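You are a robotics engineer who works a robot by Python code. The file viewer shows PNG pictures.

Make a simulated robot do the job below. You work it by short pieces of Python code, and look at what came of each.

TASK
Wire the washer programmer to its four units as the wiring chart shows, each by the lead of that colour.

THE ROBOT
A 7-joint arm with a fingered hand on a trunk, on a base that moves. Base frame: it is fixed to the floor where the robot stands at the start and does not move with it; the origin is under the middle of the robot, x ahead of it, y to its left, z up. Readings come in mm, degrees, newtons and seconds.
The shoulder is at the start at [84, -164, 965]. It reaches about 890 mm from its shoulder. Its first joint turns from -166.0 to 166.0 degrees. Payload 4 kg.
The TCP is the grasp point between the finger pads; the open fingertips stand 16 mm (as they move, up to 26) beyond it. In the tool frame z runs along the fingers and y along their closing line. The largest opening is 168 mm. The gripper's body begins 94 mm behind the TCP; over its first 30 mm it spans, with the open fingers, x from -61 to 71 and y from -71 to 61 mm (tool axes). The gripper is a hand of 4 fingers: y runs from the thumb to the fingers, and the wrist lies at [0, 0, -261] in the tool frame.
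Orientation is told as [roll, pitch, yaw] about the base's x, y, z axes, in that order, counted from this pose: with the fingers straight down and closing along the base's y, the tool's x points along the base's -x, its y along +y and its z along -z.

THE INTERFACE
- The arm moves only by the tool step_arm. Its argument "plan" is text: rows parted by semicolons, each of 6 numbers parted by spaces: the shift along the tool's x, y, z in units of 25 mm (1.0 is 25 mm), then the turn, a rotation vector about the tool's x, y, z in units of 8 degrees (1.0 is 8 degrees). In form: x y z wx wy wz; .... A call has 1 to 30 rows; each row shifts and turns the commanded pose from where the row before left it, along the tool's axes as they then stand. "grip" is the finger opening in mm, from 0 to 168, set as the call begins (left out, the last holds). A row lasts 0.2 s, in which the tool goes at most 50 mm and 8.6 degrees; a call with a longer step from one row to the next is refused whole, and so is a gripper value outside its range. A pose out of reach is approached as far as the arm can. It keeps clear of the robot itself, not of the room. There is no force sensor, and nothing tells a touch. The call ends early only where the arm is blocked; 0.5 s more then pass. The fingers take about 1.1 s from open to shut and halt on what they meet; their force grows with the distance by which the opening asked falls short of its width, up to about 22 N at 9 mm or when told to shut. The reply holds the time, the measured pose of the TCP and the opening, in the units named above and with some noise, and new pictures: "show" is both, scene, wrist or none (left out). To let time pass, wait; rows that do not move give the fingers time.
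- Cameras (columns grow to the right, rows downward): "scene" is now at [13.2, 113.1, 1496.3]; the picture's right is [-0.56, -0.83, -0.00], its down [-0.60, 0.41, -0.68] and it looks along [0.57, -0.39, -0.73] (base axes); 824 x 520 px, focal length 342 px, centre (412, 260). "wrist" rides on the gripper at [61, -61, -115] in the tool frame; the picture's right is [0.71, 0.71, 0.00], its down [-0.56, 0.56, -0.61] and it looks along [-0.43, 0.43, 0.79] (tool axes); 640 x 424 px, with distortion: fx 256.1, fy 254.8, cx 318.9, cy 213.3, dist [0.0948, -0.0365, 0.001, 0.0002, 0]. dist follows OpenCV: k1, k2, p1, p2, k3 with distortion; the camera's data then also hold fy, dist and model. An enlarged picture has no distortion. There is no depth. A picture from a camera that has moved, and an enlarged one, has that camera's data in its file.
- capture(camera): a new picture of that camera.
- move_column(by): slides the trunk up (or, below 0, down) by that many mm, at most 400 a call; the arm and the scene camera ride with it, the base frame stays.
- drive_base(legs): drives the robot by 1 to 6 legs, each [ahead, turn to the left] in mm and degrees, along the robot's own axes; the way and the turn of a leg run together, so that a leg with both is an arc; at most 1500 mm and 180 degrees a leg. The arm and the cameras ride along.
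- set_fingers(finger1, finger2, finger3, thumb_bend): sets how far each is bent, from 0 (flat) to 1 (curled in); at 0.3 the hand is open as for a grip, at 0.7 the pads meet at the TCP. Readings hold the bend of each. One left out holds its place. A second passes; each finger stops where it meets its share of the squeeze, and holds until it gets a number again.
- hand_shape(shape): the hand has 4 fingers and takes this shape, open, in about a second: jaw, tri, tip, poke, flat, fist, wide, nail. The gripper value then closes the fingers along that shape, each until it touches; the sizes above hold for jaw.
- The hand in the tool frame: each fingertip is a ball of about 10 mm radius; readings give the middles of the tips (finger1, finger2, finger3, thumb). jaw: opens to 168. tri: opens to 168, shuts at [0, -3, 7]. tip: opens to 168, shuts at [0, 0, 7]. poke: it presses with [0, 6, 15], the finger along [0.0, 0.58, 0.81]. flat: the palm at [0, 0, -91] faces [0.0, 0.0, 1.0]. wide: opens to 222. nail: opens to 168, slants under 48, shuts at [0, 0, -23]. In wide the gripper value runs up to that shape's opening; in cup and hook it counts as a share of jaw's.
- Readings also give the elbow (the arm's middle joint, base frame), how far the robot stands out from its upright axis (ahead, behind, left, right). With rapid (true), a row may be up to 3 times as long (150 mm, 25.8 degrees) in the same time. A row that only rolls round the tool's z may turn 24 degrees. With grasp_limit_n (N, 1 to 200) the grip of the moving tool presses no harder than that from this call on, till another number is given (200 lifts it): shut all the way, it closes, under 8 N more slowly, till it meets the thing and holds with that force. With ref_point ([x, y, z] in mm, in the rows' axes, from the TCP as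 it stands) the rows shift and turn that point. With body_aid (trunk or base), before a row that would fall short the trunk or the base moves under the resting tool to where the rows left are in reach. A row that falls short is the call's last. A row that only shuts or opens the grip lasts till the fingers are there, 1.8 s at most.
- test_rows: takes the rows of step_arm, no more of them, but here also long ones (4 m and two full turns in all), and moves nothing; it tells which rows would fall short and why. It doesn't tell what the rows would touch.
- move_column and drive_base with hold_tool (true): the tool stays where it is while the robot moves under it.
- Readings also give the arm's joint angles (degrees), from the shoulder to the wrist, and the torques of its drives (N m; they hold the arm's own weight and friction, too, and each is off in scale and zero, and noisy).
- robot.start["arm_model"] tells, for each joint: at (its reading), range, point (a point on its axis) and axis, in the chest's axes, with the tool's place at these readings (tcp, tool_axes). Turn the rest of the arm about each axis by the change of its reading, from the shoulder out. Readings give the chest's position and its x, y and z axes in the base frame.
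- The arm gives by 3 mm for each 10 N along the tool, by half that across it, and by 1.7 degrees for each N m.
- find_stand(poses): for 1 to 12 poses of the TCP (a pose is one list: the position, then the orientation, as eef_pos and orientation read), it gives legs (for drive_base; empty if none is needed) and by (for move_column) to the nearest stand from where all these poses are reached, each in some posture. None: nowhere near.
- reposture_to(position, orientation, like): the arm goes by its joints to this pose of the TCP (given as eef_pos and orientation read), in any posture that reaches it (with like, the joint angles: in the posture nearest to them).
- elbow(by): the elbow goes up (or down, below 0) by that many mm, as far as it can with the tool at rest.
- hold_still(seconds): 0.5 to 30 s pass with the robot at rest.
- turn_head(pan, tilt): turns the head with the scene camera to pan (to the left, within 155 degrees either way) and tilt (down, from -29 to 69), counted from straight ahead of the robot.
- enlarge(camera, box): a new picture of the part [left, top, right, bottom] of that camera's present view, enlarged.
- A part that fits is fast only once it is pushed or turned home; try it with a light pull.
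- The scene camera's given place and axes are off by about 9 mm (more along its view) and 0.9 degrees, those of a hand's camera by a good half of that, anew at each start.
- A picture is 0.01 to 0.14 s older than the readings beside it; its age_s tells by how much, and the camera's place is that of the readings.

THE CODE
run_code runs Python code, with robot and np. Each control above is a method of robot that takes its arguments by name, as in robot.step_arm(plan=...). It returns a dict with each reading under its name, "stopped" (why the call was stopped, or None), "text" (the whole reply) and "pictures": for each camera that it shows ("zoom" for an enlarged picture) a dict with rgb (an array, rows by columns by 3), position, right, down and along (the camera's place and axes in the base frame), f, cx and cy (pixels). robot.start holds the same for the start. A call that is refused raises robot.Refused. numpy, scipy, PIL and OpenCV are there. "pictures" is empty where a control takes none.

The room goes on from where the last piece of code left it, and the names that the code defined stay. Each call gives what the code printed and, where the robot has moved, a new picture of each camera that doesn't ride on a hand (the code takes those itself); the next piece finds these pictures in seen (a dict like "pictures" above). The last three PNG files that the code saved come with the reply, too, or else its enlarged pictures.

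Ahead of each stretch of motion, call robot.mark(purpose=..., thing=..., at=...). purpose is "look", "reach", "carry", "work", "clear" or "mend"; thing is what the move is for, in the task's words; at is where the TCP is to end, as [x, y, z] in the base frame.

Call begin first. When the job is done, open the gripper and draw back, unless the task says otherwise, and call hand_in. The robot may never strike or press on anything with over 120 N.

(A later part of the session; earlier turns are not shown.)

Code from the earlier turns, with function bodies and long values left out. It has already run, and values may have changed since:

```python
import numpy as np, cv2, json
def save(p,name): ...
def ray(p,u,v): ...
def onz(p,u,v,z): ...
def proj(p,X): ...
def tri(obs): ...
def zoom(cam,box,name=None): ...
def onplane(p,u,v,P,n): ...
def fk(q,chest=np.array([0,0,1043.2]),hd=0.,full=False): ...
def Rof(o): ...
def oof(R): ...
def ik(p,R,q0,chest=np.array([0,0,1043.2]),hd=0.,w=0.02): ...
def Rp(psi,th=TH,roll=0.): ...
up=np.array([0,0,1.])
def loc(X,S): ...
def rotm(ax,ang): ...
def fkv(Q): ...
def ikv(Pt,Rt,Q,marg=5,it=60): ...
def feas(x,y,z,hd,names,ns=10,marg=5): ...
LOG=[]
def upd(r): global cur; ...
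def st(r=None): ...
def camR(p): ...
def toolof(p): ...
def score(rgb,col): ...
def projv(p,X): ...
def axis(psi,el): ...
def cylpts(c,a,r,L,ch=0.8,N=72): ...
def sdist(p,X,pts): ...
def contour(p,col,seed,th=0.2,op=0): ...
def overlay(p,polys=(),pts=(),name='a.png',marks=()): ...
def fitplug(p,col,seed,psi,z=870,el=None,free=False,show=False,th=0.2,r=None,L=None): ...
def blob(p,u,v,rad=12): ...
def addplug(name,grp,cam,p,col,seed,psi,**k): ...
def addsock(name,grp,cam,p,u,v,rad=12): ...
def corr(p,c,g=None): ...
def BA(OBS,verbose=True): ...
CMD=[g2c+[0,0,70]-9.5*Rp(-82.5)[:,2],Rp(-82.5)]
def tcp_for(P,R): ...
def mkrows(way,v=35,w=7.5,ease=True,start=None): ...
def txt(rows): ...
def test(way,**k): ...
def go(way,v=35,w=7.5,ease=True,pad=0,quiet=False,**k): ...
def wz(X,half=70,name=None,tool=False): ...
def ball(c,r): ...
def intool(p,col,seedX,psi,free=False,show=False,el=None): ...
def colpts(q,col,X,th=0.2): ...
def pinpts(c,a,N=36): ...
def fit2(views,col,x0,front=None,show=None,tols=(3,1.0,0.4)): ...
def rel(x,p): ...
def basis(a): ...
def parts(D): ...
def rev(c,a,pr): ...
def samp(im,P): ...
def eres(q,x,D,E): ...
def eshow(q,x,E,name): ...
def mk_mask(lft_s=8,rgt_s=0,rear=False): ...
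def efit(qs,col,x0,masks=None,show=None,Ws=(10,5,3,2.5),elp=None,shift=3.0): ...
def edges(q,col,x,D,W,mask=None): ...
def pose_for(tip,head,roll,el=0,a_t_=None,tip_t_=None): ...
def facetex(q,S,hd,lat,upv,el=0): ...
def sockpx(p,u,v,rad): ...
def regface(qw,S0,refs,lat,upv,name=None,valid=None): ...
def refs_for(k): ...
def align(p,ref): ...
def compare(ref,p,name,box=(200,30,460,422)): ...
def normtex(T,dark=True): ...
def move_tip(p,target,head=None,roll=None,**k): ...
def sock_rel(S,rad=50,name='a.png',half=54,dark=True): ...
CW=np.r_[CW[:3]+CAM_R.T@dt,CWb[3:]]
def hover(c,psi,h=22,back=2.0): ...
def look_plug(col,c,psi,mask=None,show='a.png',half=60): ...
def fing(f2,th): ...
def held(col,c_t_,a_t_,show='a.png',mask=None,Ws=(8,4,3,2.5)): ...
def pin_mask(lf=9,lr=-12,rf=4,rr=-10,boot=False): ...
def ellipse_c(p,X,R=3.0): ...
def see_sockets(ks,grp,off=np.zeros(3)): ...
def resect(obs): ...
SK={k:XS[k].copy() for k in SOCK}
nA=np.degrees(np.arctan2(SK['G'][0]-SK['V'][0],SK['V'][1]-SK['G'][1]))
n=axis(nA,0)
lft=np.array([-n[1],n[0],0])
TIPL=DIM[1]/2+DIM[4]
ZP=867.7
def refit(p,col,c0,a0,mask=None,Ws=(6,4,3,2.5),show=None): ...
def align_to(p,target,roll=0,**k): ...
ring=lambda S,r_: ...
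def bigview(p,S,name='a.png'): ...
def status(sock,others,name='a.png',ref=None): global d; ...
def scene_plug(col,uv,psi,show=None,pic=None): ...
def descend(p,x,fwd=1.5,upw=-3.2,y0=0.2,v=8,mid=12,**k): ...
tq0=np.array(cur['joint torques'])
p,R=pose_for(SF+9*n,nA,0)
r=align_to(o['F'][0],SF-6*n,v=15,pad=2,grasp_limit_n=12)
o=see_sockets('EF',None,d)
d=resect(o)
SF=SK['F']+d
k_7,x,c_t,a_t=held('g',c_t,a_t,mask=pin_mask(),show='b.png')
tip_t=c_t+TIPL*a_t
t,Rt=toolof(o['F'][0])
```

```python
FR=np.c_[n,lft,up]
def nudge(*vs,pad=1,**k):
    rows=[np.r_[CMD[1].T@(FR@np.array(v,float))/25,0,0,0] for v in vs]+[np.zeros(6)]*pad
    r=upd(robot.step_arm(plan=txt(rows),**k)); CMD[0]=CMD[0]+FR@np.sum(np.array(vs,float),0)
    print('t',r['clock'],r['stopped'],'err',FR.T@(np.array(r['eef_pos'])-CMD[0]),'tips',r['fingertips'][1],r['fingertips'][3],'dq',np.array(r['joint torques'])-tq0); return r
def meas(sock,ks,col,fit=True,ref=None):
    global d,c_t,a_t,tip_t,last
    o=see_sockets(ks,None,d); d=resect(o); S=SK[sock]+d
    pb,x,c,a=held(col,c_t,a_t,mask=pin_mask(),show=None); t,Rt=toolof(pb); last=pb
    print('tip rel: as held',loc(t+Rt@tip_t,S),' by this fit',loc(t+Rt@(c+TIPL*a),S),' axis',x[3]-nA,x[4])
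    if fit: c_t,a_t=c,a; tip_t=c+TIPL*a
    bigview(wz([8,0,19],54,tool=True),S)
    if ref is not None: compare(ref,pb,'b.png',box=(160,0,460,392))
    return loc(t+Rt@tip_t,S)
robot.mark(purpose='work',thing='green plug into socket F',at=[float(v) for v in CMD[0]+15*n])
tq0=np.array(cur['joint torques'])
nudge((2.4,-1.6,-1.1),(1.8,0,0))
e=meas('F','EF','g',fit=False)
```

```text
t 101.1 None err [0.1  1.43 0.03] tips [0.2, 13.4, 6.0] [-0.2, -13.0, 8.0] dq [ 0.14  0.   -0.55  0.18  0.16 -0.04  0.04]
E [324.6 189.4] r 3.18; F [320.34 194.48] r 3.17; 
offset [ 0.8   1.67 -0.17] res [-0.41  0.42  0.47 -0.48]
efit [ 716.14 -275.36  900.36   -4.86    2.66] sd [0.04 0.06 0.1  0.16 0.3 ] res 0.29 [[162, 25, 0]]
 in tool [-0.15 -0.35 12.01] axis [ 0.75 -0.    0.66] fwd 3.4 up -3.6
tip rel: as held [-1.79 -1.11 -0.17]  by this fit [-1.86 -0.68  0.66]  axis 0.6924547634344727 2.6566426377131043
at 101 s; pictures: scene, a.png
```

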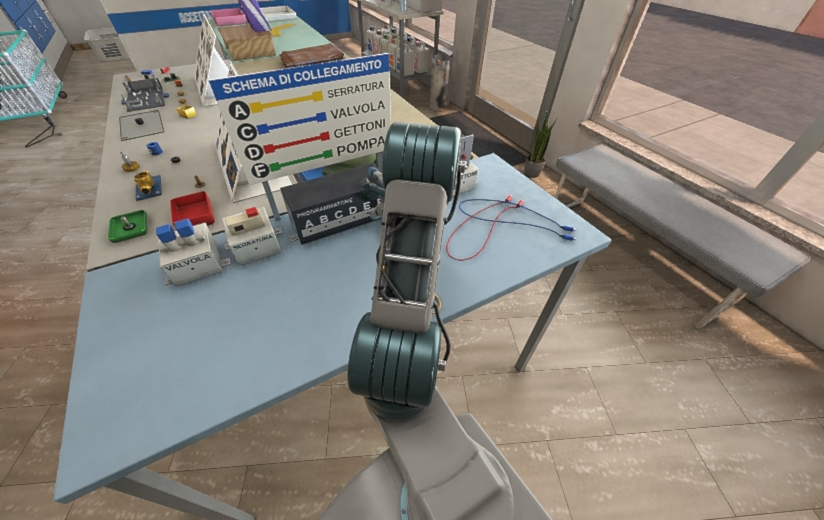

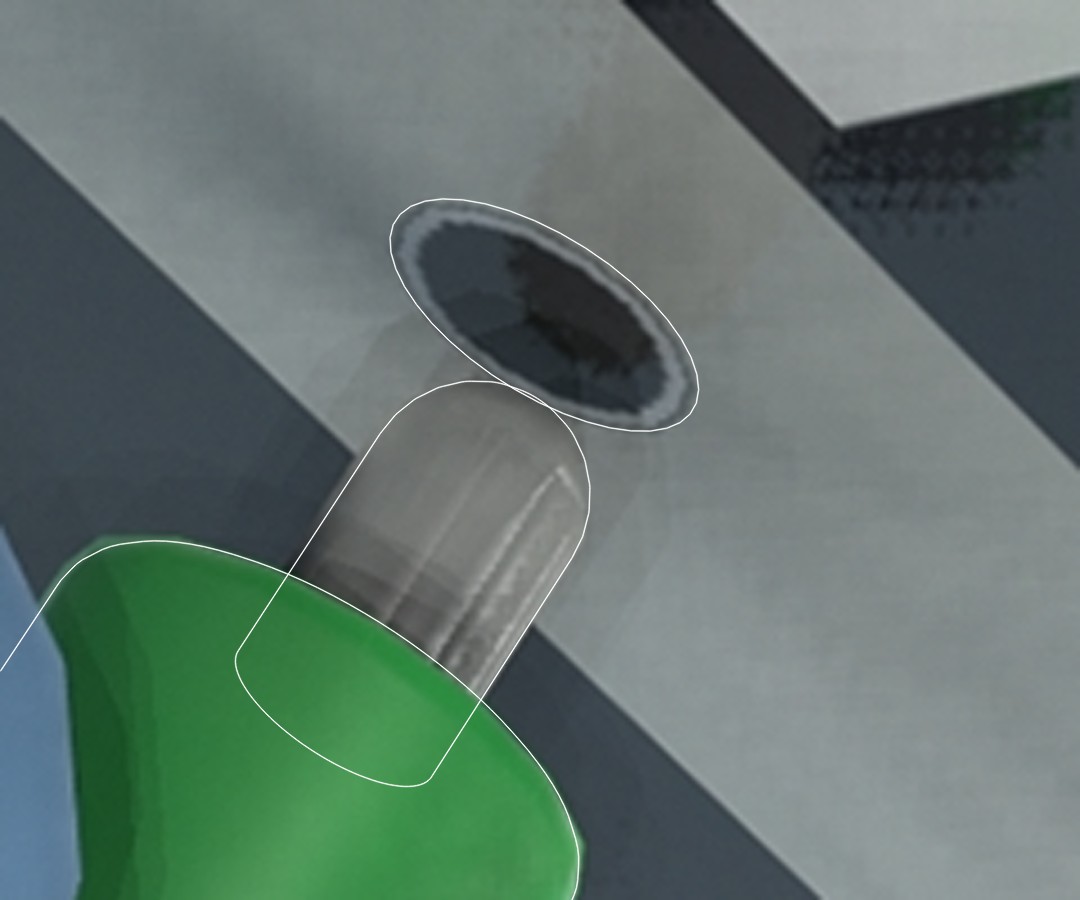

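```python
k_8=last
nudge((0.9,0.15,0))
e=meas('F','EF','g',fit=False)
```

```text
t 101.6 None err [-0.65 -0.21  0.73] tips [0.2, 13.4, 6.0] [-0.2, -13.0, 8.0] dq [ 0.24 -0.04  0.06  0.17  0.17 -0.05  0.04]
E [304.71 214.5 ] r 3.32; F [308.07 217.  ] r 3.32; 
offset [-0.21  2.45 -1.3 ] res [-0.41  0.42  0.48 -0.49]
efit [ 715.79 -275.01  899.39   -5.64    0.96] sd [0.03 0.06 0.1  0.13 0.25] res 0.31 [[161, 32, 0]]
 in tool [-0.17 -0.33 12.04] axis [0.73 0.01 0.68] fwd 3.4 up -3.7
tip rel: as held [-1.18 -1.55 -0.  ]  by this fit [-1.22 -1.44  0.17]  axis -0.08668034774357469 0.9579050931132125
at 102 s; pictures: scene, a.png
```

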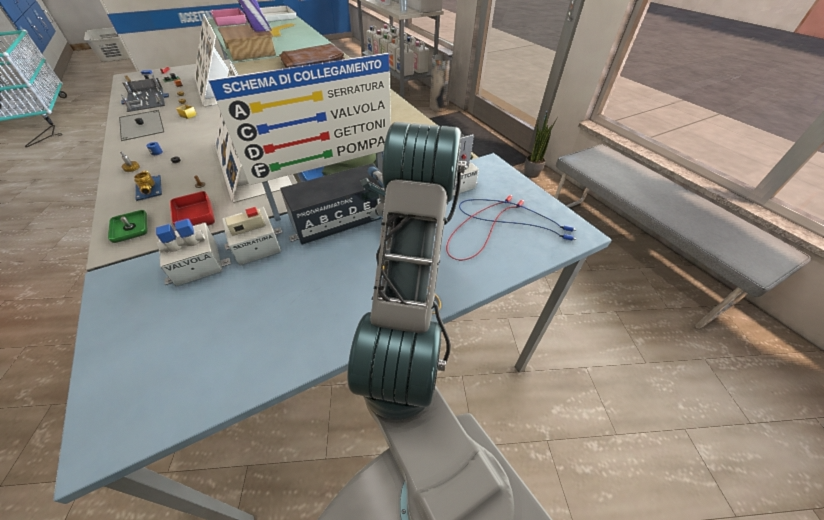

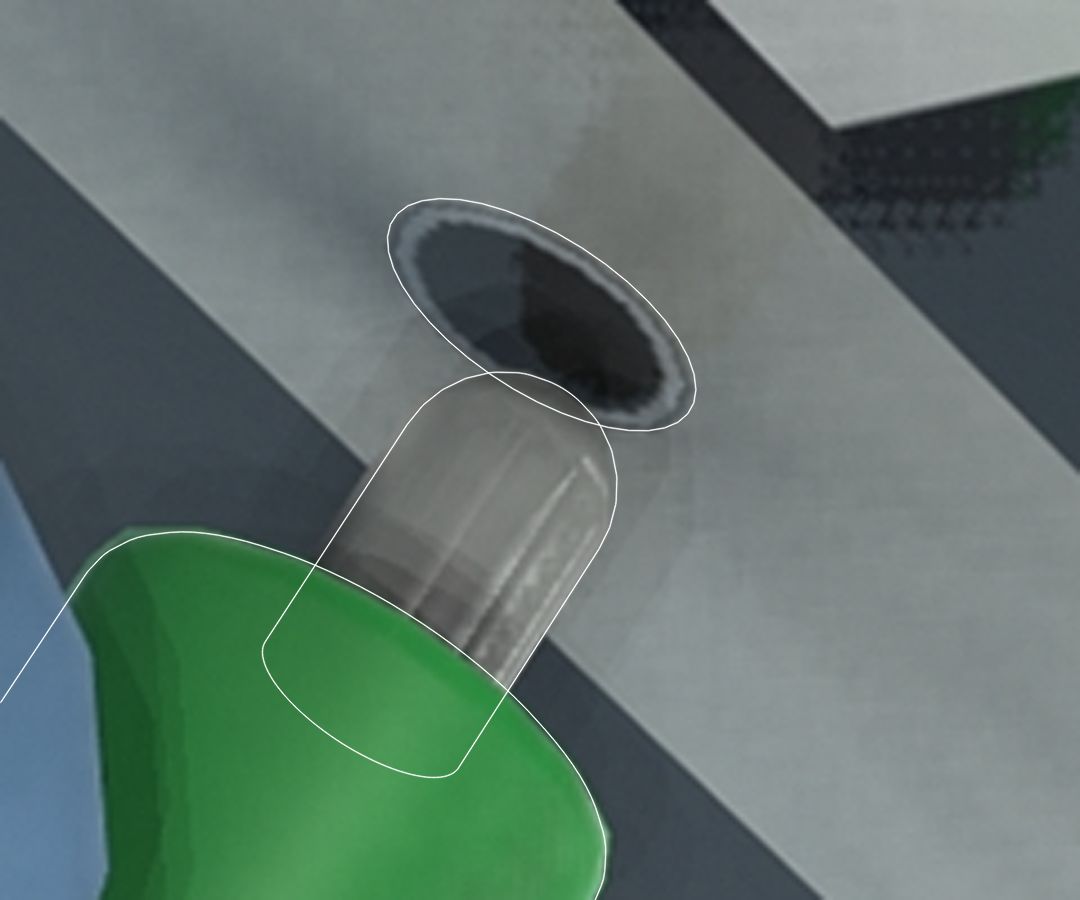

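```python
nudge((0.0,1.3,0),pad=3)
e=meas('F','EF','g',fit=False)
```

```text
t 102.5 None err [ 0.27  0.39 -0.97] tips [0.2, 13.4, 6.0] [-0.2, -13.0, 8.0] dq [ 0.02  0.2   0.03  0.31  0.1  -0.07  0.  ]
E [340.7  223.78] r 3.32; F [341.47 225.87] r 3.31; 
offset [-0.81  0.95  0.25] res [-0.47  0.48  0.53 -0.55]
efit [ 716.02 -274.62  900.67   -5.7     1.16] sd [0.04 0.06 0.11 0.11 0.21] res 0.28 [[157, 37, 0]]
 in tool [-0.15 -0.31 12.08] axis [0.73 0.01 0.68] fwd 3.5 up -3.7
tip rel: as held [-0.43  0.37 -0.26]  by this fit [-0.43  0.45 -0.03]  axis -0.1466668663732218 1.1563137303974522
at 103 s; pictures: scene, a.png
```

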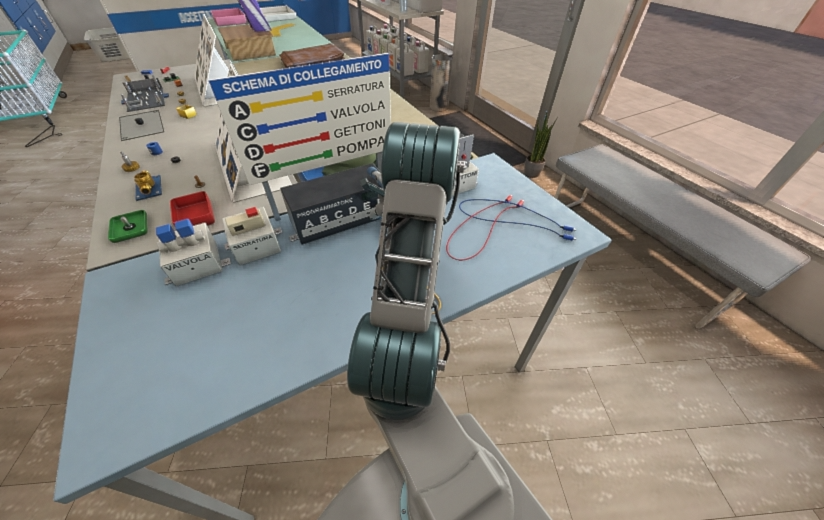

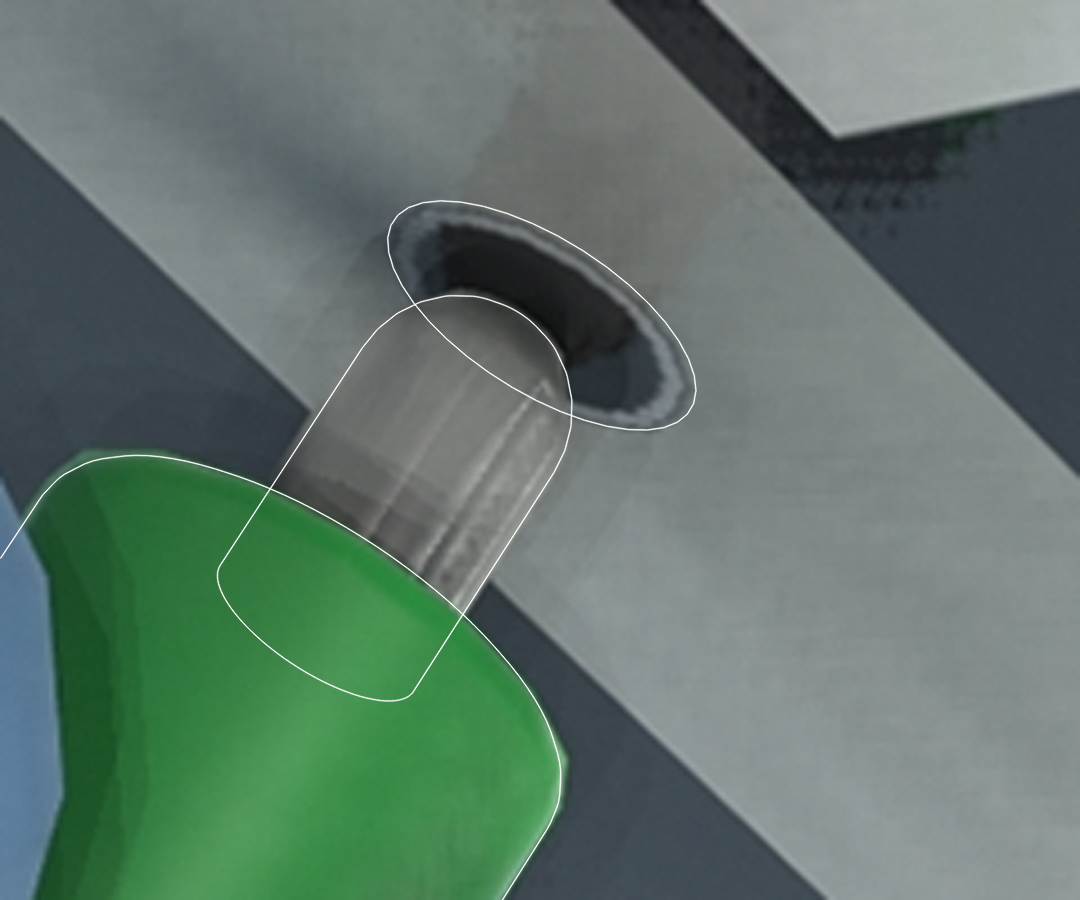

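```python
k_9=last
nudge((0.6,-0.1,0),(0.6,0,0))
e=meas('F','EF','g',fit=False,ref=k_9)
```

```text
t 103.6 None err [ 0.32  1.01 -0.07] tips [-0.6, 11.5, 5.0] [-0.5, -10.2, 6.8] dq [-0.1   0.08 -0.09  0.22  0.14 -0.05 -0.01]
E [313.19 199.38] r 3.28; F [316.29 204.81] r 3.26; 
offset [-0.64  2.17  0.28] res [-0.7   0.73  0.8  -0.83]
Traceback (most recent call last):
  File "code47", line 5, in held
    x=efit([corr(p,CW)],col,np.r_[t+Rt@c_t_,np.degrees(np.arctan2(aw[1],aw[0])),np.degrees(np.arcsin(aw[2]))],[mask or mk_mask(9,2)],Ws=Ws,show=[show] if show else None); c,a=rel(x,p); return p,x,c,a
  File "code31", line 17, in efit
    s=least_squares(f,x,loss='cauchy',f_scale=max(W/6,.4)); x=s.x
  File "code31", line 16, in <lambda>
    f=lambda y: np.concatenate([eres(sh(i,y),y,DIM,E[i]) for i in range(len(qs))]+[y[5:]/shift]+([[(y[4]-elp[0])/elp[1]]] if elp else []))
                                ~~~~^^^^^^^^^^^^^^^^^^^^
  File "code30", line 44, in eres
    a=axis(x[3],x[4]); return np.concatenate([sdist(q,rev(x[:3],a,p),e)*w for p,e,w in zip(parts(D),E,(1,.7,.7)) if len(e)])
                              ~~~~~~~~~~~~~~^^^^^^^^^^^^^^^^^^^^^^^^^^^^^^^^^^^^^^^^^^^^^^^^^^^^^^^^^^^^^^^^^^^^^^^^^^^^^^^^
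ValueError: need at least one array to concatenate
at 104 s; pictures: scene, 379_zoom.png, 381_zoom.png, 383_zoom.png
```

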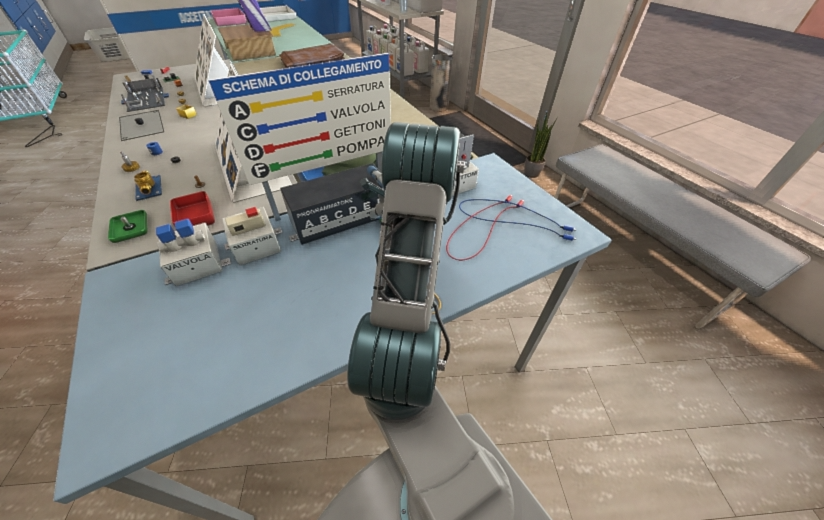

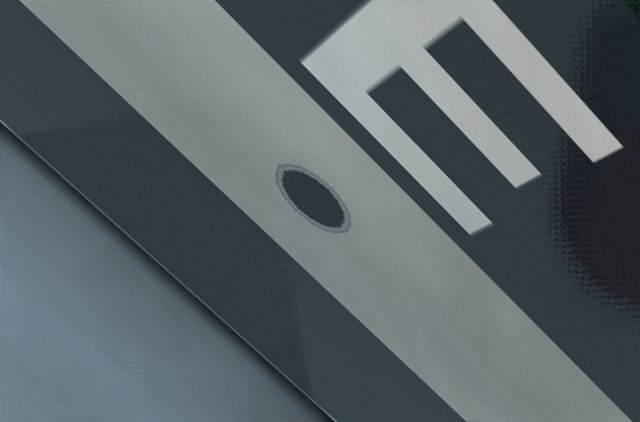

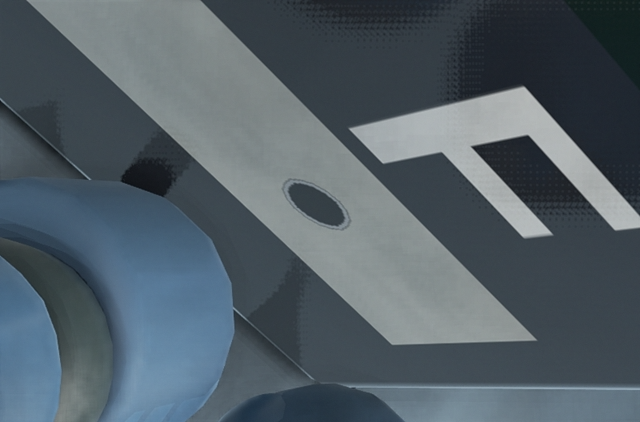

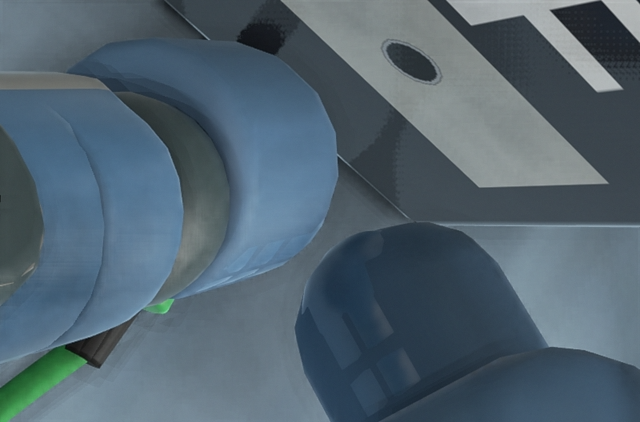

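```python
R=Rp(-6); P=np.array([590,-300,915.])
robot.mark(purpose='mend',thing='green lead: draw it back from the box by its loop',at=[float(v) for v in tcp_for(P,R)])
upd(robot.set_fingers(finger1=0.0,finger2=0.655,thumb_bend=0.655)); print(cur['bend'])
r=go([(CMD[0]-30*n+[0,0,4],CMD[1]),(tcp_for(P,R),R)],v=35,pad=0,grasp_limit_n=12)
w=robot.capture(camera='wrist')['pictures']['wrist']; save(w,'a.png')
sz=zoom('scene',[340,190,500,310],'b.png')
```

```text
[0.07, 0.65, 1.0, 0.65]
t 106.3 err [-0.28 -0.72  0.05] [-0.36 -0.06  0.05] q [10.4, 52.5, 23.1, 126.9, -36.3, 0.9, 43.2] 
 bend [0.08, 0.65, 1.0, 0.65] tips [0.2, 20.5, 6.4] [1.3, -20.0, 6.4] chest z 1093.3
at 106 s; pictures: scene, a.png, b.png
```

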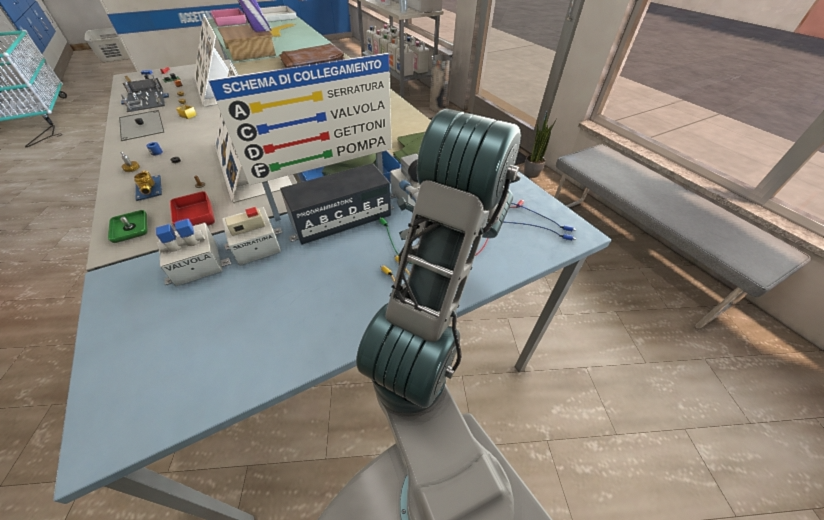

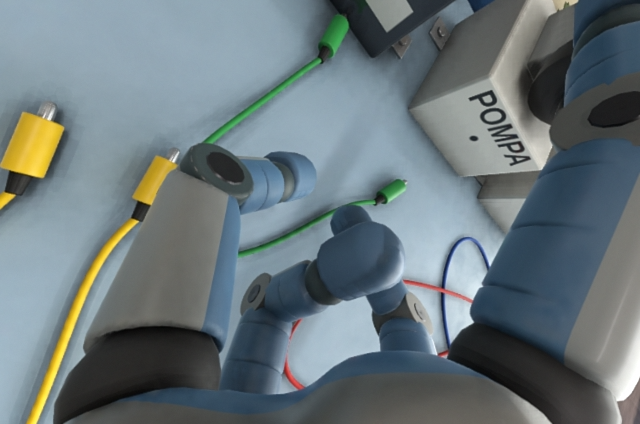

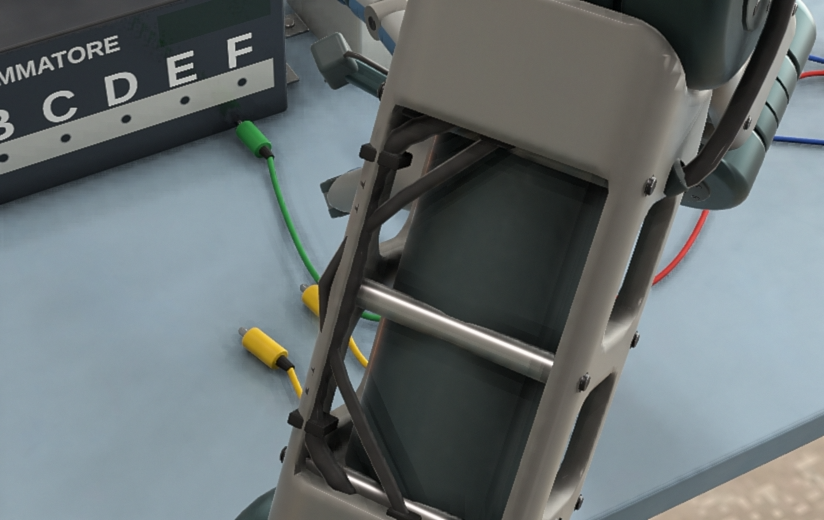

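```python
r=robot.capture(camera='wrist'); w=r['pictures']['wrist']
from PIL import Image
Image.fromarray(w['rgb']).resize((1280,848),Image.LANCZOS).save('w.png')
r=robot.enlarge(camera='scene',box=[340,190,500,310]); sz=r['pictures']['zoom']
Image.fromarray(sz['rgb']).save('sz.png')
print(r['text'])
print(CMD)
```

```text
save (p, name)
ray (p, u, v)
onz (p, u, v, z)
proj (p, X)
tri (obs)
zoom (cam, box, name=None)
onplane (p, u, v, P, n)
fk (q, chest=array([   0. ,    0. , 1043.2]), hd=0.0, full=False)
Rof (o)
oof (R)
ik (p, R, q0, chest=array([   0. ,    0. , 1043.2]), hd=0.0, w=0.02)
Rp (psi, th=45.0, roll=0.0)
loc (X, S)
rotm (ax, ang)
fkv (Q)
ikv (Pt, Rt, Q, marg=5, it=60)
feas (x, y, z, hd, names, ns=10, marg=5)
upd (r)
st (r=None)
camR (p)
toolof (p)
score (rgb, col)
projv (p, X)
axis (psi, el)
cylpts (c, a, r, L, ch=0.8, N=72)
sdist (p, X, pts)
contour (p, col, seed, th=0.2, op=0)
overlay (p, polys=(), pts=(), name='a.png', marks=())
f (y)
fitplug (p, col, seed, psi, z=870, el=None, free=False, show=False, th=0.2, r=None, L=None)
blob (p, u, v, rad=12)
addplug (name, grp, cam, p, col, seed, psi, **k)
addsock (name, grp, cam, p, u, v, rad=12)
corr (p, c, g=None)
BA (OBS, verbose=True)
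tcp_for (P, R)
mkrows (way, v=35, w=7.5, ease=True, start=None)
txt (rows)
test (way, **k)
wz (X, half=70, name=None, tool=False)
ball (c, r)
intool (p, col, seedX, psi, free=False, show=False, el=None)
colpts (q, col, X, th=0.2)
pinpts (c, a, N=36)
fit2 (views, col, x0, front=None, show=None, tols=(3, 1.0, 0.4))
rel (x, p)
basis (a)
parts (D)
rev (c, a, pr)
samp (im, P)
edges (q, col, x, D, W, mask=None)
eres (q, x, D, E)
eshow (q, x, E, name)
mk_mask (lft_s=8, rgt_s=0, rear=False)
efit (qs, col, x0, masks=None, show=None, Ws=(10, 5, 3, 2.5), elp=None, shift=3.0)
tipm (i, sa, side)
pose_for (tip, head, roll, el=0, a_t_=None, tip_t_=None)
facetex (q, S, hd, lat, upv, el=0)
normtex (T, dark=True)
sockpx (p, u, v, rad)
regface (qw, S0, refs, lat, upv, name=None, valid=None)
refs_for (k)
align (p, ref)
compare (ref, p, name, box=(200, 30, 460, 422))
move_tip (p, target, head=None, roll=None, **k)
sock_rel (S, rad=50, name='a.png', half=54, dark=True)
hover (c, psi, h=22, back=2.0)
look_plug (col, c, psi, mask=None, show='a.png', half=60)
descend (p, x, fwd=1.5, upw=-3.2, y0=0.2, v=8, mid=12, **k)
fing (f2, th)
held (col, c_t_, a_t_, show='a.png', mask=None, Ws=(8, 4, 3, 2.5))
pin_mask (lf=9, lr=-12, rf=4, rr=-10, boot=False)
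ellipse_c (p, X, R=3.0)
see_sockets (ks, grp, off=array([0., 0., 0.]))
resect (obs)
refit (p, col, c0, a0, mask=None, Ws=(6, 4, 3, 2.5), show=None)
align_to (p, target, roll=0, **k)
ring (S, r_)
bigview (p, S, name='a.png')
status (sock, others, name='a.png', ref=None)
m1 (i, sa, side)
scene_plug (col, uv, psi, show=None, pic=None)
nudge (*vs, pad=1, **k)
meas (sock, ks, col, fit=True, ref=None)
4.33 times; it has an f, cx and cy of its own
[array([ 585.08, -299.48,  919.95]), array([[ 0.7 , -0.1 ,  0.7 ],
       [-0.07, -0.99, -0.07],
       [ 0.71,  0.  , -0.71]])]
at 106 s; pictures: w.png, sz.png
```

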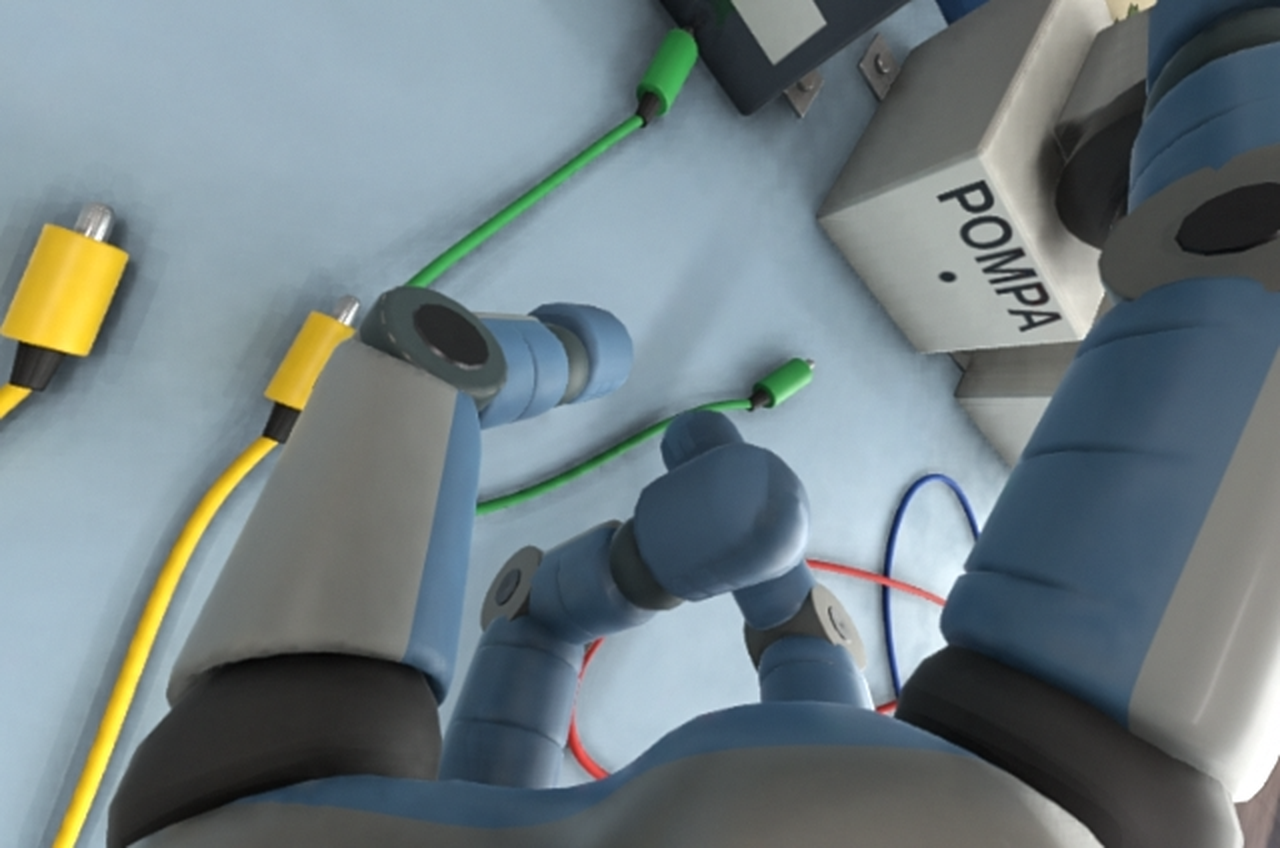

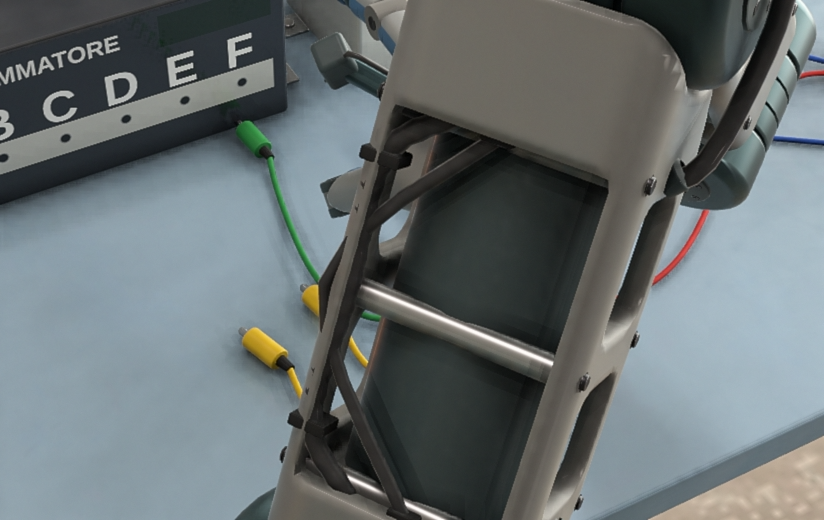

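```python
print(LOG[-1].keys())
for i,r in enumerate(LOG):
    if 'fingertips' not in r or 'eef_pos' not in r: continue
    a,b=np.array(r['fingertips'][1]),np.array(r['fingertips'][3]); R=Rof(r['orientation']); P=np.array(r['eef_pos'])+R@((a+b)/2)
    print(i,'%.1f'%r['clock'],np.round(P,1),np.round(r['orientation']),r['bend'],a,b,'d %.1f'%np.linalg.norm(a-b))
p=wz([0,0,5],75,'a.png',tool=True)
p=zoom('scene',[390,190,430,250],'b.png')
```

```text
1 18.3  8.4] [ 0.1 -6.2  5.8] d 24.6
15 32.5 [ 694.8 -410.6  906.4] [  52.   36. -161.] [0.05, 0.65, 1.0, 0.7] [-0.1 18.3  8.4] [ 0.1 -6.2  5.8] d 24.6
16 33.6 [ 698.9 -410.3  908.3] [  52.   36. -161.] [0.05, 0.68, 1.0, 0.71] [-0.2 13.8  6.5] [ 0.1 -2.5  3.6] d 16.6
17 34.7 [ 701.3 -408.2  904.3] [  52.   36. -161.] [0.05, 0.64, 1.0, 0.65] [-0.2 22.6  7.2] [  0.4 -20.8   6.6] d 43.4
18 37.2 [ 638.9 -398.4  935.2] [  0.  45. 155.] [0.05, 0.64, 1.0, 0.65] [-0.2 22.6  7.2] [ -0.6 -22.    6.3] d 44.6
19 40.6 [ 620.1 -138.5  894.4] [   0.   45. -103.] [0.05, 0.64, 1.0, 0.65] [-0.2 22.6  7.2] [ -0.6 -22.    6.3] d 44.6
20 42.0 [ 618.8 -139.   872.2] [  -0.   45. -104.] [0.05, 0.64, 1.0, 0.65] [-0.2 22.6  7.2] [ -0.6 -22.    6.3] d 44.6
21 42.9 [ 617.9 -140.   871.4] [   0.   45. -103.] [0.05, 0.64, 1.0, 0.63] [ 0.4 22.3  6. ] [  0.1 -23.1   6.1] d 45.4
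22 43.8 [ 616.8 -137.7  871.9] [  -0.   45. -103.] [0.05, 0.67, 1.0, 0.67] [ 0.9 16.2  6.8] [  0.6 -16.    7.1] d 32.2
23 45.4 [ 611.5 -137.5  872.5] [   0.   45. -103.] [0.05, 0.71, 1.0, 0.65] [0.3 7.1 5.4] [ -0.1 -20.    6.7] d 27.1
24 46.6 [ 613.7 -137.8  871.1] [   0.   45. -103.] [0.05, 0.71, 1.0, 0.65] [-0.4  8.1  6.8] [ -0.4 -19.1   6.2] d 27.2
25 47.3 [ 616.9 -137.6  871.3] [  -0.   45. -103.] [0.05, 0.68, 1.0, 0.69] [ 0.2 12.6  8.7] [ -0.2 -12.8   8.2] d 25.4
26 47.8 [ 617.2 -138.9  872.7] [   0.   45. -103.] [0.05, 0.68, 1.0, 0.67] [-0.2 11.9  7.3] [  0.8 -13.    4.9] d 25.0
27 49.6 [ 614.7 -138.4  872.1] [  -1.   45. -104.] [0.05, 0.65, 1.0, 0.67] [-0.7 20.2  5.8] [ -0.1 -22.7  10.9] d 43.2
28 50.3 [ 615.6 -138.1  872.1] [  -0.   45. -104.] [0.05, 0.65, 1.0, 0.65] [-0.7 20.2  5.8] [  0.5 -23.9   9. ] d 44.2
29 51.3 [ 613.1 -137.4  872.5] [  -0.   45. -104.] [0.05, 0.67, 1.0, 0.65] [ 1.  14.5  6. ] [  0.  -23.3   8.3] d 37.9
30 51.8 [ 612.5 -138.   872.7] [  -0.   45. -104.] [0.05, 0.69, 1.0, 0.65] [ 0.2 13.6  4.7] [  0.  -23.3   8.3] d 37.1
31 53.2 [ 618.  -138.   873.5] [  -0.   45. -103.] [0.05, 0.66, 1.0, 0.66] [ 0.6 16.4  6.3] [  0.  -17.4   6.7] d 33.8
32 54.1 [ 615.3 -137.4  874.4] [  -0.   45. -104.] [0.05, 0.66, 1.0, 0.66] [-0.4 18.1  6.4] [  0.  -17.4   6.7] d 35.5
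33 54.6 [ 616.4 -138.5  871.3] [  -0.   45. -104.] [0.05, 0.66, 1.0, 0.66] [-0.4 18.1  6.4] [  0.  -17.4   6.7] d 35.5
34 55.9 [ 616.3 -138.5  871.3] [  -0.   45. -103.] [0.05, 0.68, 1.0, 0.69] [-0.6 15.4  6.9] [ -0.3 -14.5   6.9] d 29.9
35 56.4 [ 616.2 -137.6  871.7] [  -0.   45. -104.] [0.05, 0.68, 1.0, 0.69] [-0.6 15.4  6.9] [  0.2 -14.    8.1] d 29.4
36 57.4 [ 616.8 -136.7  894.9] [  -0.   45. -103.] [0.05, 0.68, 1.0, 0.69] [-0.6 15.4  6.9] [  0.2 -14.    8.1] d 29.4
37 58.7 [ 619.6 -125.7  905.4] [  -0.   45. -103.] [0.0, 0.68, 1.0, 0.69] [-0.2 14.2  6.6] [  0.2 -14.    8.1] d 28.2
38 59.6 [ 621.9 -127.   905.9] [  -0.   45. -103.] [0.0, 0.67, 1.0, 0.69] [-0.3 16.3  7.4] [  0.1 -10.9   5.7] d 27.3
39 62.9 [ 680.  -273.5  907.5] [ -0.  41. 170.] [0.0, 0.67, 1.0, 0.69] [-0.6 15.5  6.6] [  0.  -10.5   5.8] d 26.0
40 64.1 [ 705.9 -274.9  904.6] [  0.  39. 171.] [0.0, 0.67, 1.0, 0.69] [-0.6 15.5  6.6] [  0.  -10.5   5.8] d 26.0
41 65.2 [ 713.7 -274.2  905.6] [  0.  39. 171.] [0.0, 0.67, 1.0, 0.69] [-0.6 15.5  6.6] [  0.  -10.5   5.8] d 26.0
42 66.4 [ 716.2 -274.6  907. ] [  0.  39. 171.] [0.0, 0.71, 1.0, 0.74] [0.3 9.5 3.7] [-1.  -7.3  5.8] d 17.0
43 67.2 [ 718.1 -273.4  905.2] [  0.  39. 171.] [0.0, 0.66, 1.0, 0.66] [ 0.3 17.3  7. ] [ -0.4 -17.9   7.5] d 35.2
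44 68.7 [ 626.4 -310.8  925.3] [  0.  45. 174.] [0.0, 0.66, 1.0, 0.66] [-0.2 18.   6.7] [ -0.4 -17.9   7.5] d 35.9
45 70.2 [ 586.6 -305.3  872.7] [  0.  45. 174.] [0.0, 0.66, 1.0, 0.66] [-0.2 18.   6.7] [ -0.4 -17.9   7.5] d 35.9
46 72.8 [ 500.3 -298.7  898.8] [ -0.  45. 174.] [0.0, 0.66, 1.0, 0.66] [-0.2 18.   6.7] [ -0.4 -17.9   7.5] d 35.9
47 74.1 [ 500.8 -296.7  899.1] [ -0.  45. 174.] [0.06, 0.65, 1.0, 0.65] [ 0.2 20.3  6.6] [ -0.2 -20.1   6.3] d 40.4
48 76.3 [ 663.6 -278.1  895.4] [   0.   47. -169.] [0.23, 0.65, 1.0, 0.65] [ 0.2 20.3  6.6] [ -0.2 -20.1   6.3] d 40.4
49 77.2 [ 647.9 -274.9  893.5] [  -0.   45. -169.] [0.23, 0.65, 1.0, 0.65] [ 0.2 20.3  6.6] [ -0.2 -20.1   6.3] d 40.4
50 78.5 [ 647.6 -275.   893. ] [  -0.   45. -169.] [0.29, 0.65, 1.0, 0.65] [ 0.2 20.3  6.6] [ -0.2 -20.1   6.3] d 40.4
51 79.2 [ 647.6 -274.9  893. ] [  -0.   45. -169.] [0.32, 0.65, 1.0, 0.65] [ 0.2 20.3  6.6] [ -0.2 -20.1   6.3] d 40.4
52 79.9 [ 647.6 -274.9  893. ] [  -0.   45. -169.] [0.34, 0.65, 1.0, 0.65] [ 0.2 20.3  6.6] [ -0.2 -20.1   6.3] d 40.4
53 80.6 [ 647.6 -274.9  893. ] [  -0.   45. -169.] [0.35, 0.65, 1.0, 0.65] [ 0.2 20.3  6.6] [ -0.2 -20.1   6.3] d 40.4
54 81.3 [ 647.6 -274.9  893. ] [  -0.   45. -169.] [0.37, 0.65, 1.0, 0.65] [ 0.2 20.3  6.6] [ -0.2 -20.1   6.3] d 40.4
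55 83.2 [ 666.6 -271.7  872.2] [  -0.   45. -169.] [0.4, 0.65, 1.0, 0.65] [ 0.2 20.3  6.6] [ -0.2 -20.1   6.3] d 40.4
56 84.5 [ 666.8 -271.2  872.2] [  -0.   45. -169.] [0.41, 0.68, 1.0, 0.69] [ 0.2 13.4  6. ] [ -0.3 -13.7   7.9] d 27.2
57 86.1 [ 643.8 -269.7  903.8] [  0.  46. 175.] [0.41, 0.68, 1.0, 0.69] [ 0.2 13.4  6. ] [ -0.2 -13.    8. ] d 26.5
58 87.2 [ 644.  -270.   903.7] [  0.  46. 175.] [0.37, 0.68, 1.0, 0.69] [ 0.2 13.4  6. ] [ -0.2 -13.    8. ] d 26.5
59 87.8 [ 644.  -269.9  903.7] [  0.  46. 175.] [0.36, 0.68, 1.0, 0.69] [ 0.2 13.4  6. ] [ -0.2 -13.    8. ] d 26.5
60 88.4 [ 644.  -269.9  903.7] [  0.  46. 175.] [0.36, 0.68, 1.0, 0.69] [ 0.2 13.4  6. ] [ -0.2 -13.    8. ] d 26.5
61 89.0 [ 644.  -269.9  903.7] [  0.  46. 175.] [0.36, 0.68, 1.0, 0.69] [ 0.2 13.4  6. ] [ -0.2 -13.    8. ] d 26.5
62 89.6 [ 644.  -269.9  903.7] [  0.  46. 175.] [0.36, 0.68, 1.0, 0.69] [ 0.2 13.4  6. ] [ -0.2 -13.    8. ] d 26.5
63 90.2 [ 644.  -269.9  903.7] [  0.  46. 175.] [0.36, 0.68, 1.0, 0.69] [ 0.2 13.4  6. ] [ -0.2 -13.    8. ] d 26.5
64 90.8 [ 644.  -269.9  903.7] [  0.  46. 175.] [0.36, 0.68, 1.0, 0.69] [ 0.2 13.4  6. ] [ -0.2 -13.    8. ] d 26.5
65 91.4 [ 644.  -269.9  903.7] [  0.  46. 175.] [0.36, 0.68, 1.0, 0.69] [ 0.2 13.4  6. ] [ -0.2 -13.    8. ] d 26.5
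66 92.0 [ 644.  -269.9  903.7] [  0.  46. 175.] [0.36, 0.68, 1.0, 0.69] [ 0.2 13.4  6. ] [ -0.2 -13.    8. ] d 26.5
67 92.6 [ 644.  -269.9  903.7] [  0.  46. 175.] [0.36, 0.68, 1.0, 0.69] [ 0.2 13.4  6. ] [ -0.2 -13.    8. ] d 26.5
68 93.2 [ 644.  -269.9  903.7] [  0.  46. 175.] [0.36, 0.68, 1.0, 0.69] [ 0.2 13.4  6. ] [ -0.2 -13.    8. ] d 26.5
69 93.8 [ 644.  -269.9  903.7] [  0.  46. 175.] [0.36, 0.68, 1.0, 0.69] [ 0.2 13.4  6. ] [ -0.2 -13.    8. ] d 26.5
70 94.4 [ 644.  -269.9  903.7] [  0.  46. 175.] [0.36, 0.68, 1.0, 0.69] [ 0.2 13.4  6. ] [ -0.2 -13.    8. ] d 26.5
71 95.1 [ 644.  -269.9  903.7] [  0.  46. 175.] [0.32, 0.68, 1.0, 0.69] [ 0.2 13.4  6. ] [ -0.2 -13.    8. ] d 26.5
72 96.1 [ 644.  -269.9  903.7] [  0.  46. 175.] [0.18, 0.68, 1.0, 0.69] [ 0.2 13.4  6. ] [ -0.2 -13.    8. ] d 26.5
73 96.7 [ 644.  -269.9  903.7] [  0.  46. 175.] [0.17, 0.68, 1.0, 0.69] [ 0.2 13.4  6. ] [ -0.2 -13.    8. ] d 26.5
74 97.6 [ 644.  -269.9  903.7] [  0.  46. 175.] [0.13, 0.68, 1.0, 0.69] [ 0.2 13.4  6. ] [ -0.2 -13.    8. ] d 26.5
75 98.5 [ 644.  -269.9  903.7] [  0.  46. 175.] [0.09, 0.68, 1.0, 0.69] [ 0.2 13.4  6. ] [ -0.2 -13.    8. ] d 26.5
76 100.3 [ 707.8 -271.7  905.4] [  0.  44. 175.] [0.11, 0.68, 1.0, 0.69] [ 0.2 13.4  6. ] [ -0.2 -13.    8. ] d 26.5
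77 101.1 [ 712.5 -274.1  903.9] [ -0.  44. 175.] [0.11, 0.68, 1.0, 0.69] [ 0.2 13.4  6. ] [ -0.2 -13.    8. ] d 26.5
78 101.6 [ 712.5 -275.6  904.6] [  0.  44. 175.] [0.11, 0.68, 1.0, 0.69] [ 0.2 13.4  6. ] [ -0.2 -13.    8. ] d 26.5
79 102.5 [ 713.6 -273.8  902.9] [  0.  44. 175.] [0.11, 0.68, 1.0, 0.69] [ 0.2 13.4  6. ] [ -0.2 -13.    8. ] d 26.5
80 103.6 [ 713.7 -273.8  904.2] [  0.  44. 175.] [0.07, 0.7, 1.0, 0.69] [-0.6 11.5  5. ] [ -0.5 -10.2   6.8] d 21.8
81 104.8 [ 715.  -273.5  904.7] [  0.  44. 175.] [0.07, 0.65, 1.0, 0.65] [ 0.2 20.5  6.4] [  1.3 -20.    6.4] d 40.5
82 106.3 [ 589.8 -301.   916. ] [  0.  45. 174.] [0.08, 0.65, 1.0, 0.65] [ 0.2 20.5  6.4] [  1.3 -20.    6.4] d 40.5
at 106 s; pictures: a.png, b.png
```

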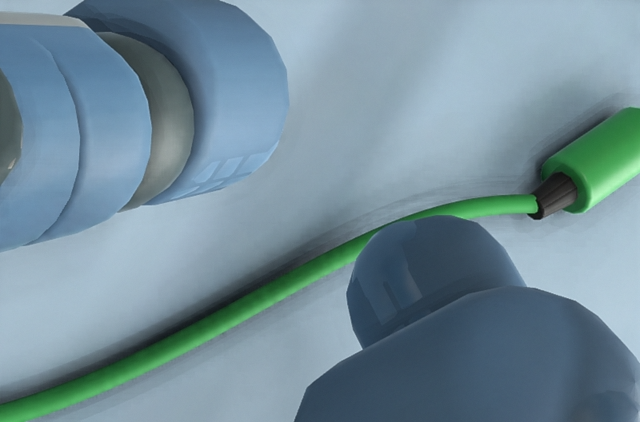

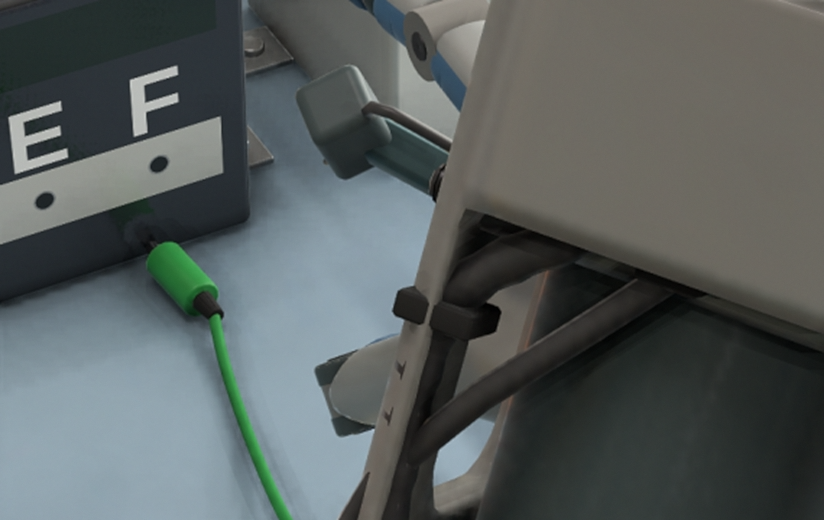

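```python
print(cur['fingertips'])
p,x=look_plug('g',np.array([645.7,-385.4,ZP]),-22.6,half=54)
q=corr(w,CW)
for uv in [(645,122),(560,178),(480,235),(415,285),(750,404),(680,418),(600,460),(540,490),(480,510)]:
    print(uv,onz(q,uv[0]/2,uv[1]/2,862.5))
print(loc(x[:3],SK['P']))
test([hover(x[:3],x[3])])
```

```text
[[120.3, 0.0, -11.2], [0.2, 20.5, 6.4], [23.3, 0.7, -52.2], [1.3, -20.0, 6.4]]
efit [ 646.89 -384.52  868.44  -33.02   -0.6 ] sd [0.09 0.14 0.17 0.07 0.15] res 0.15 [[261, 28, 19]]
 in tool [13.2  76.65 87.04] axis [0.62 0.46 0.64] fwd 65.9 up -47.3
(645, 122) [ 698.77 -273.8   862.5 ]
(560, 178) [ 656.66 -256.93  862.5 ]
(480, 235) [ 621.08 -244.21  862.5 ]
(415, 285) [ 594.59 -235.91  862.5 ]
(750, 404) [ 631.45 -377.27  862.5 ]
(680, 418) [ 607.   -346.15  862.5 ]
(600, 460) [ 574.52 -321.1   862.5 ]
(540, 490) [ 554.15 -304.73  862.5 ]
(480, 510) [ 539.33 -288.67  862.5 ]
[-81.73  30.9  -32.47]
5 rows: every row is in reach
fingertips at the last pose, as now bent (base frame): [[705.0, -422.0, 991.0], [634.0, -400.0, 893.0], [624.0, -370.0, 952.0], [656.0, -366.0, 893.0]]
at 106 s; pictures: scene, a.png
```

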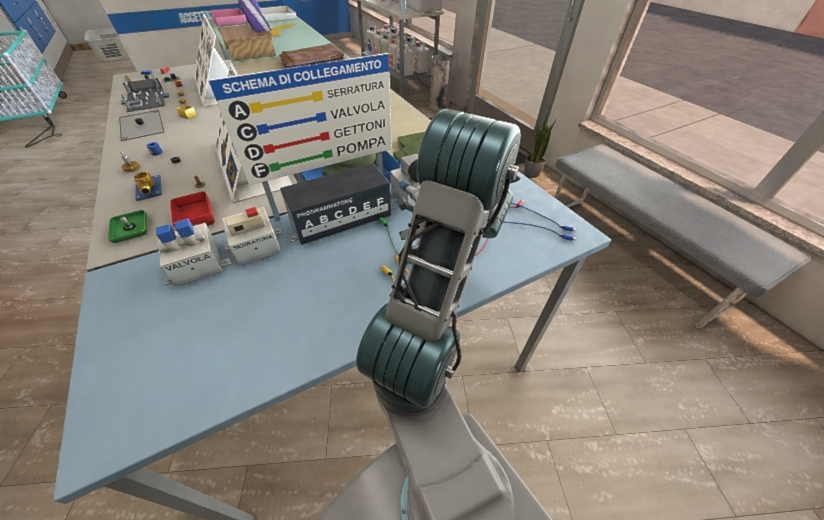

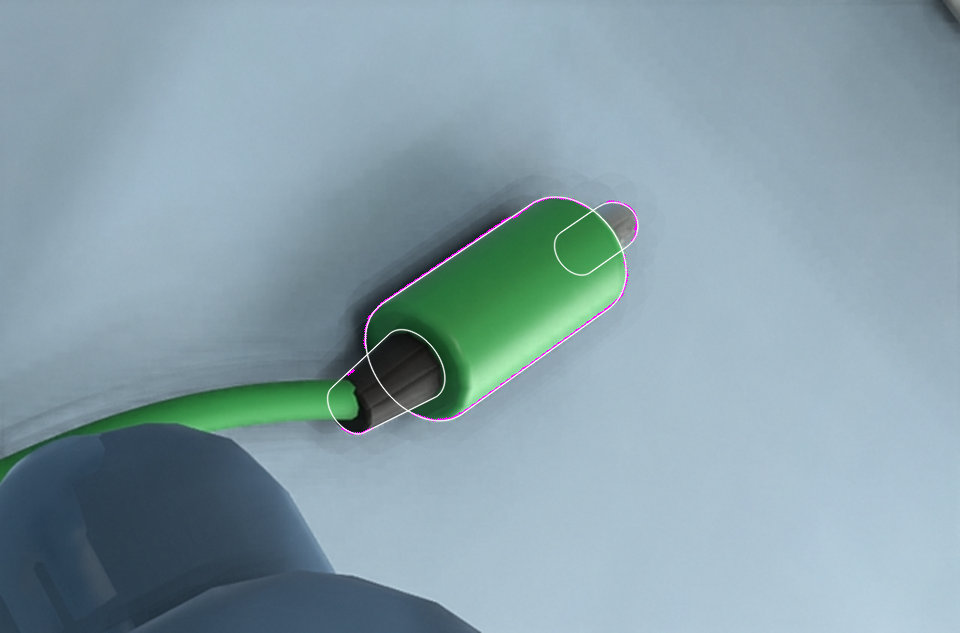

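```python
cg,psi=x[:3].copy(),x[3]
robot.mark(purpose='reach',thing='green lead, plug for POMPA',at=[float(v) for v in hover(cg,psi,0)[0]])
go([hover(cg,psi)],v=30,pad=1,grasp_limit_n=5)
tq0=np.array(cur['joint torques'])
p,x=look_plug('g',cg,psi)
```

```text
t 107.8 err [-0.16 -1.67  1.15] [ 0.24 -0.28  0.07] q [2.4, 46.4, 34.5, 108.8, -11.3, -7.1, 77.5] 
 bend [0.1, 0.65, 1.0, 0.65] tips [0.2, 20.5, 6.4] [1.3, -20.0, 6.4] chest z 1093.3
efit [ 649.03 -383.93  869.39  -32.86   -0.  ] sd [0.01 0.06 0.11 0.05 0.03] res 0.11 [[205, 32, 53]]
 in tool [-15.68  -1.91  26.92] axis [ 0.71 -0.    0.71] fwd 3.0 up -25.2
at 108 s; pictures: scene, a.png
```

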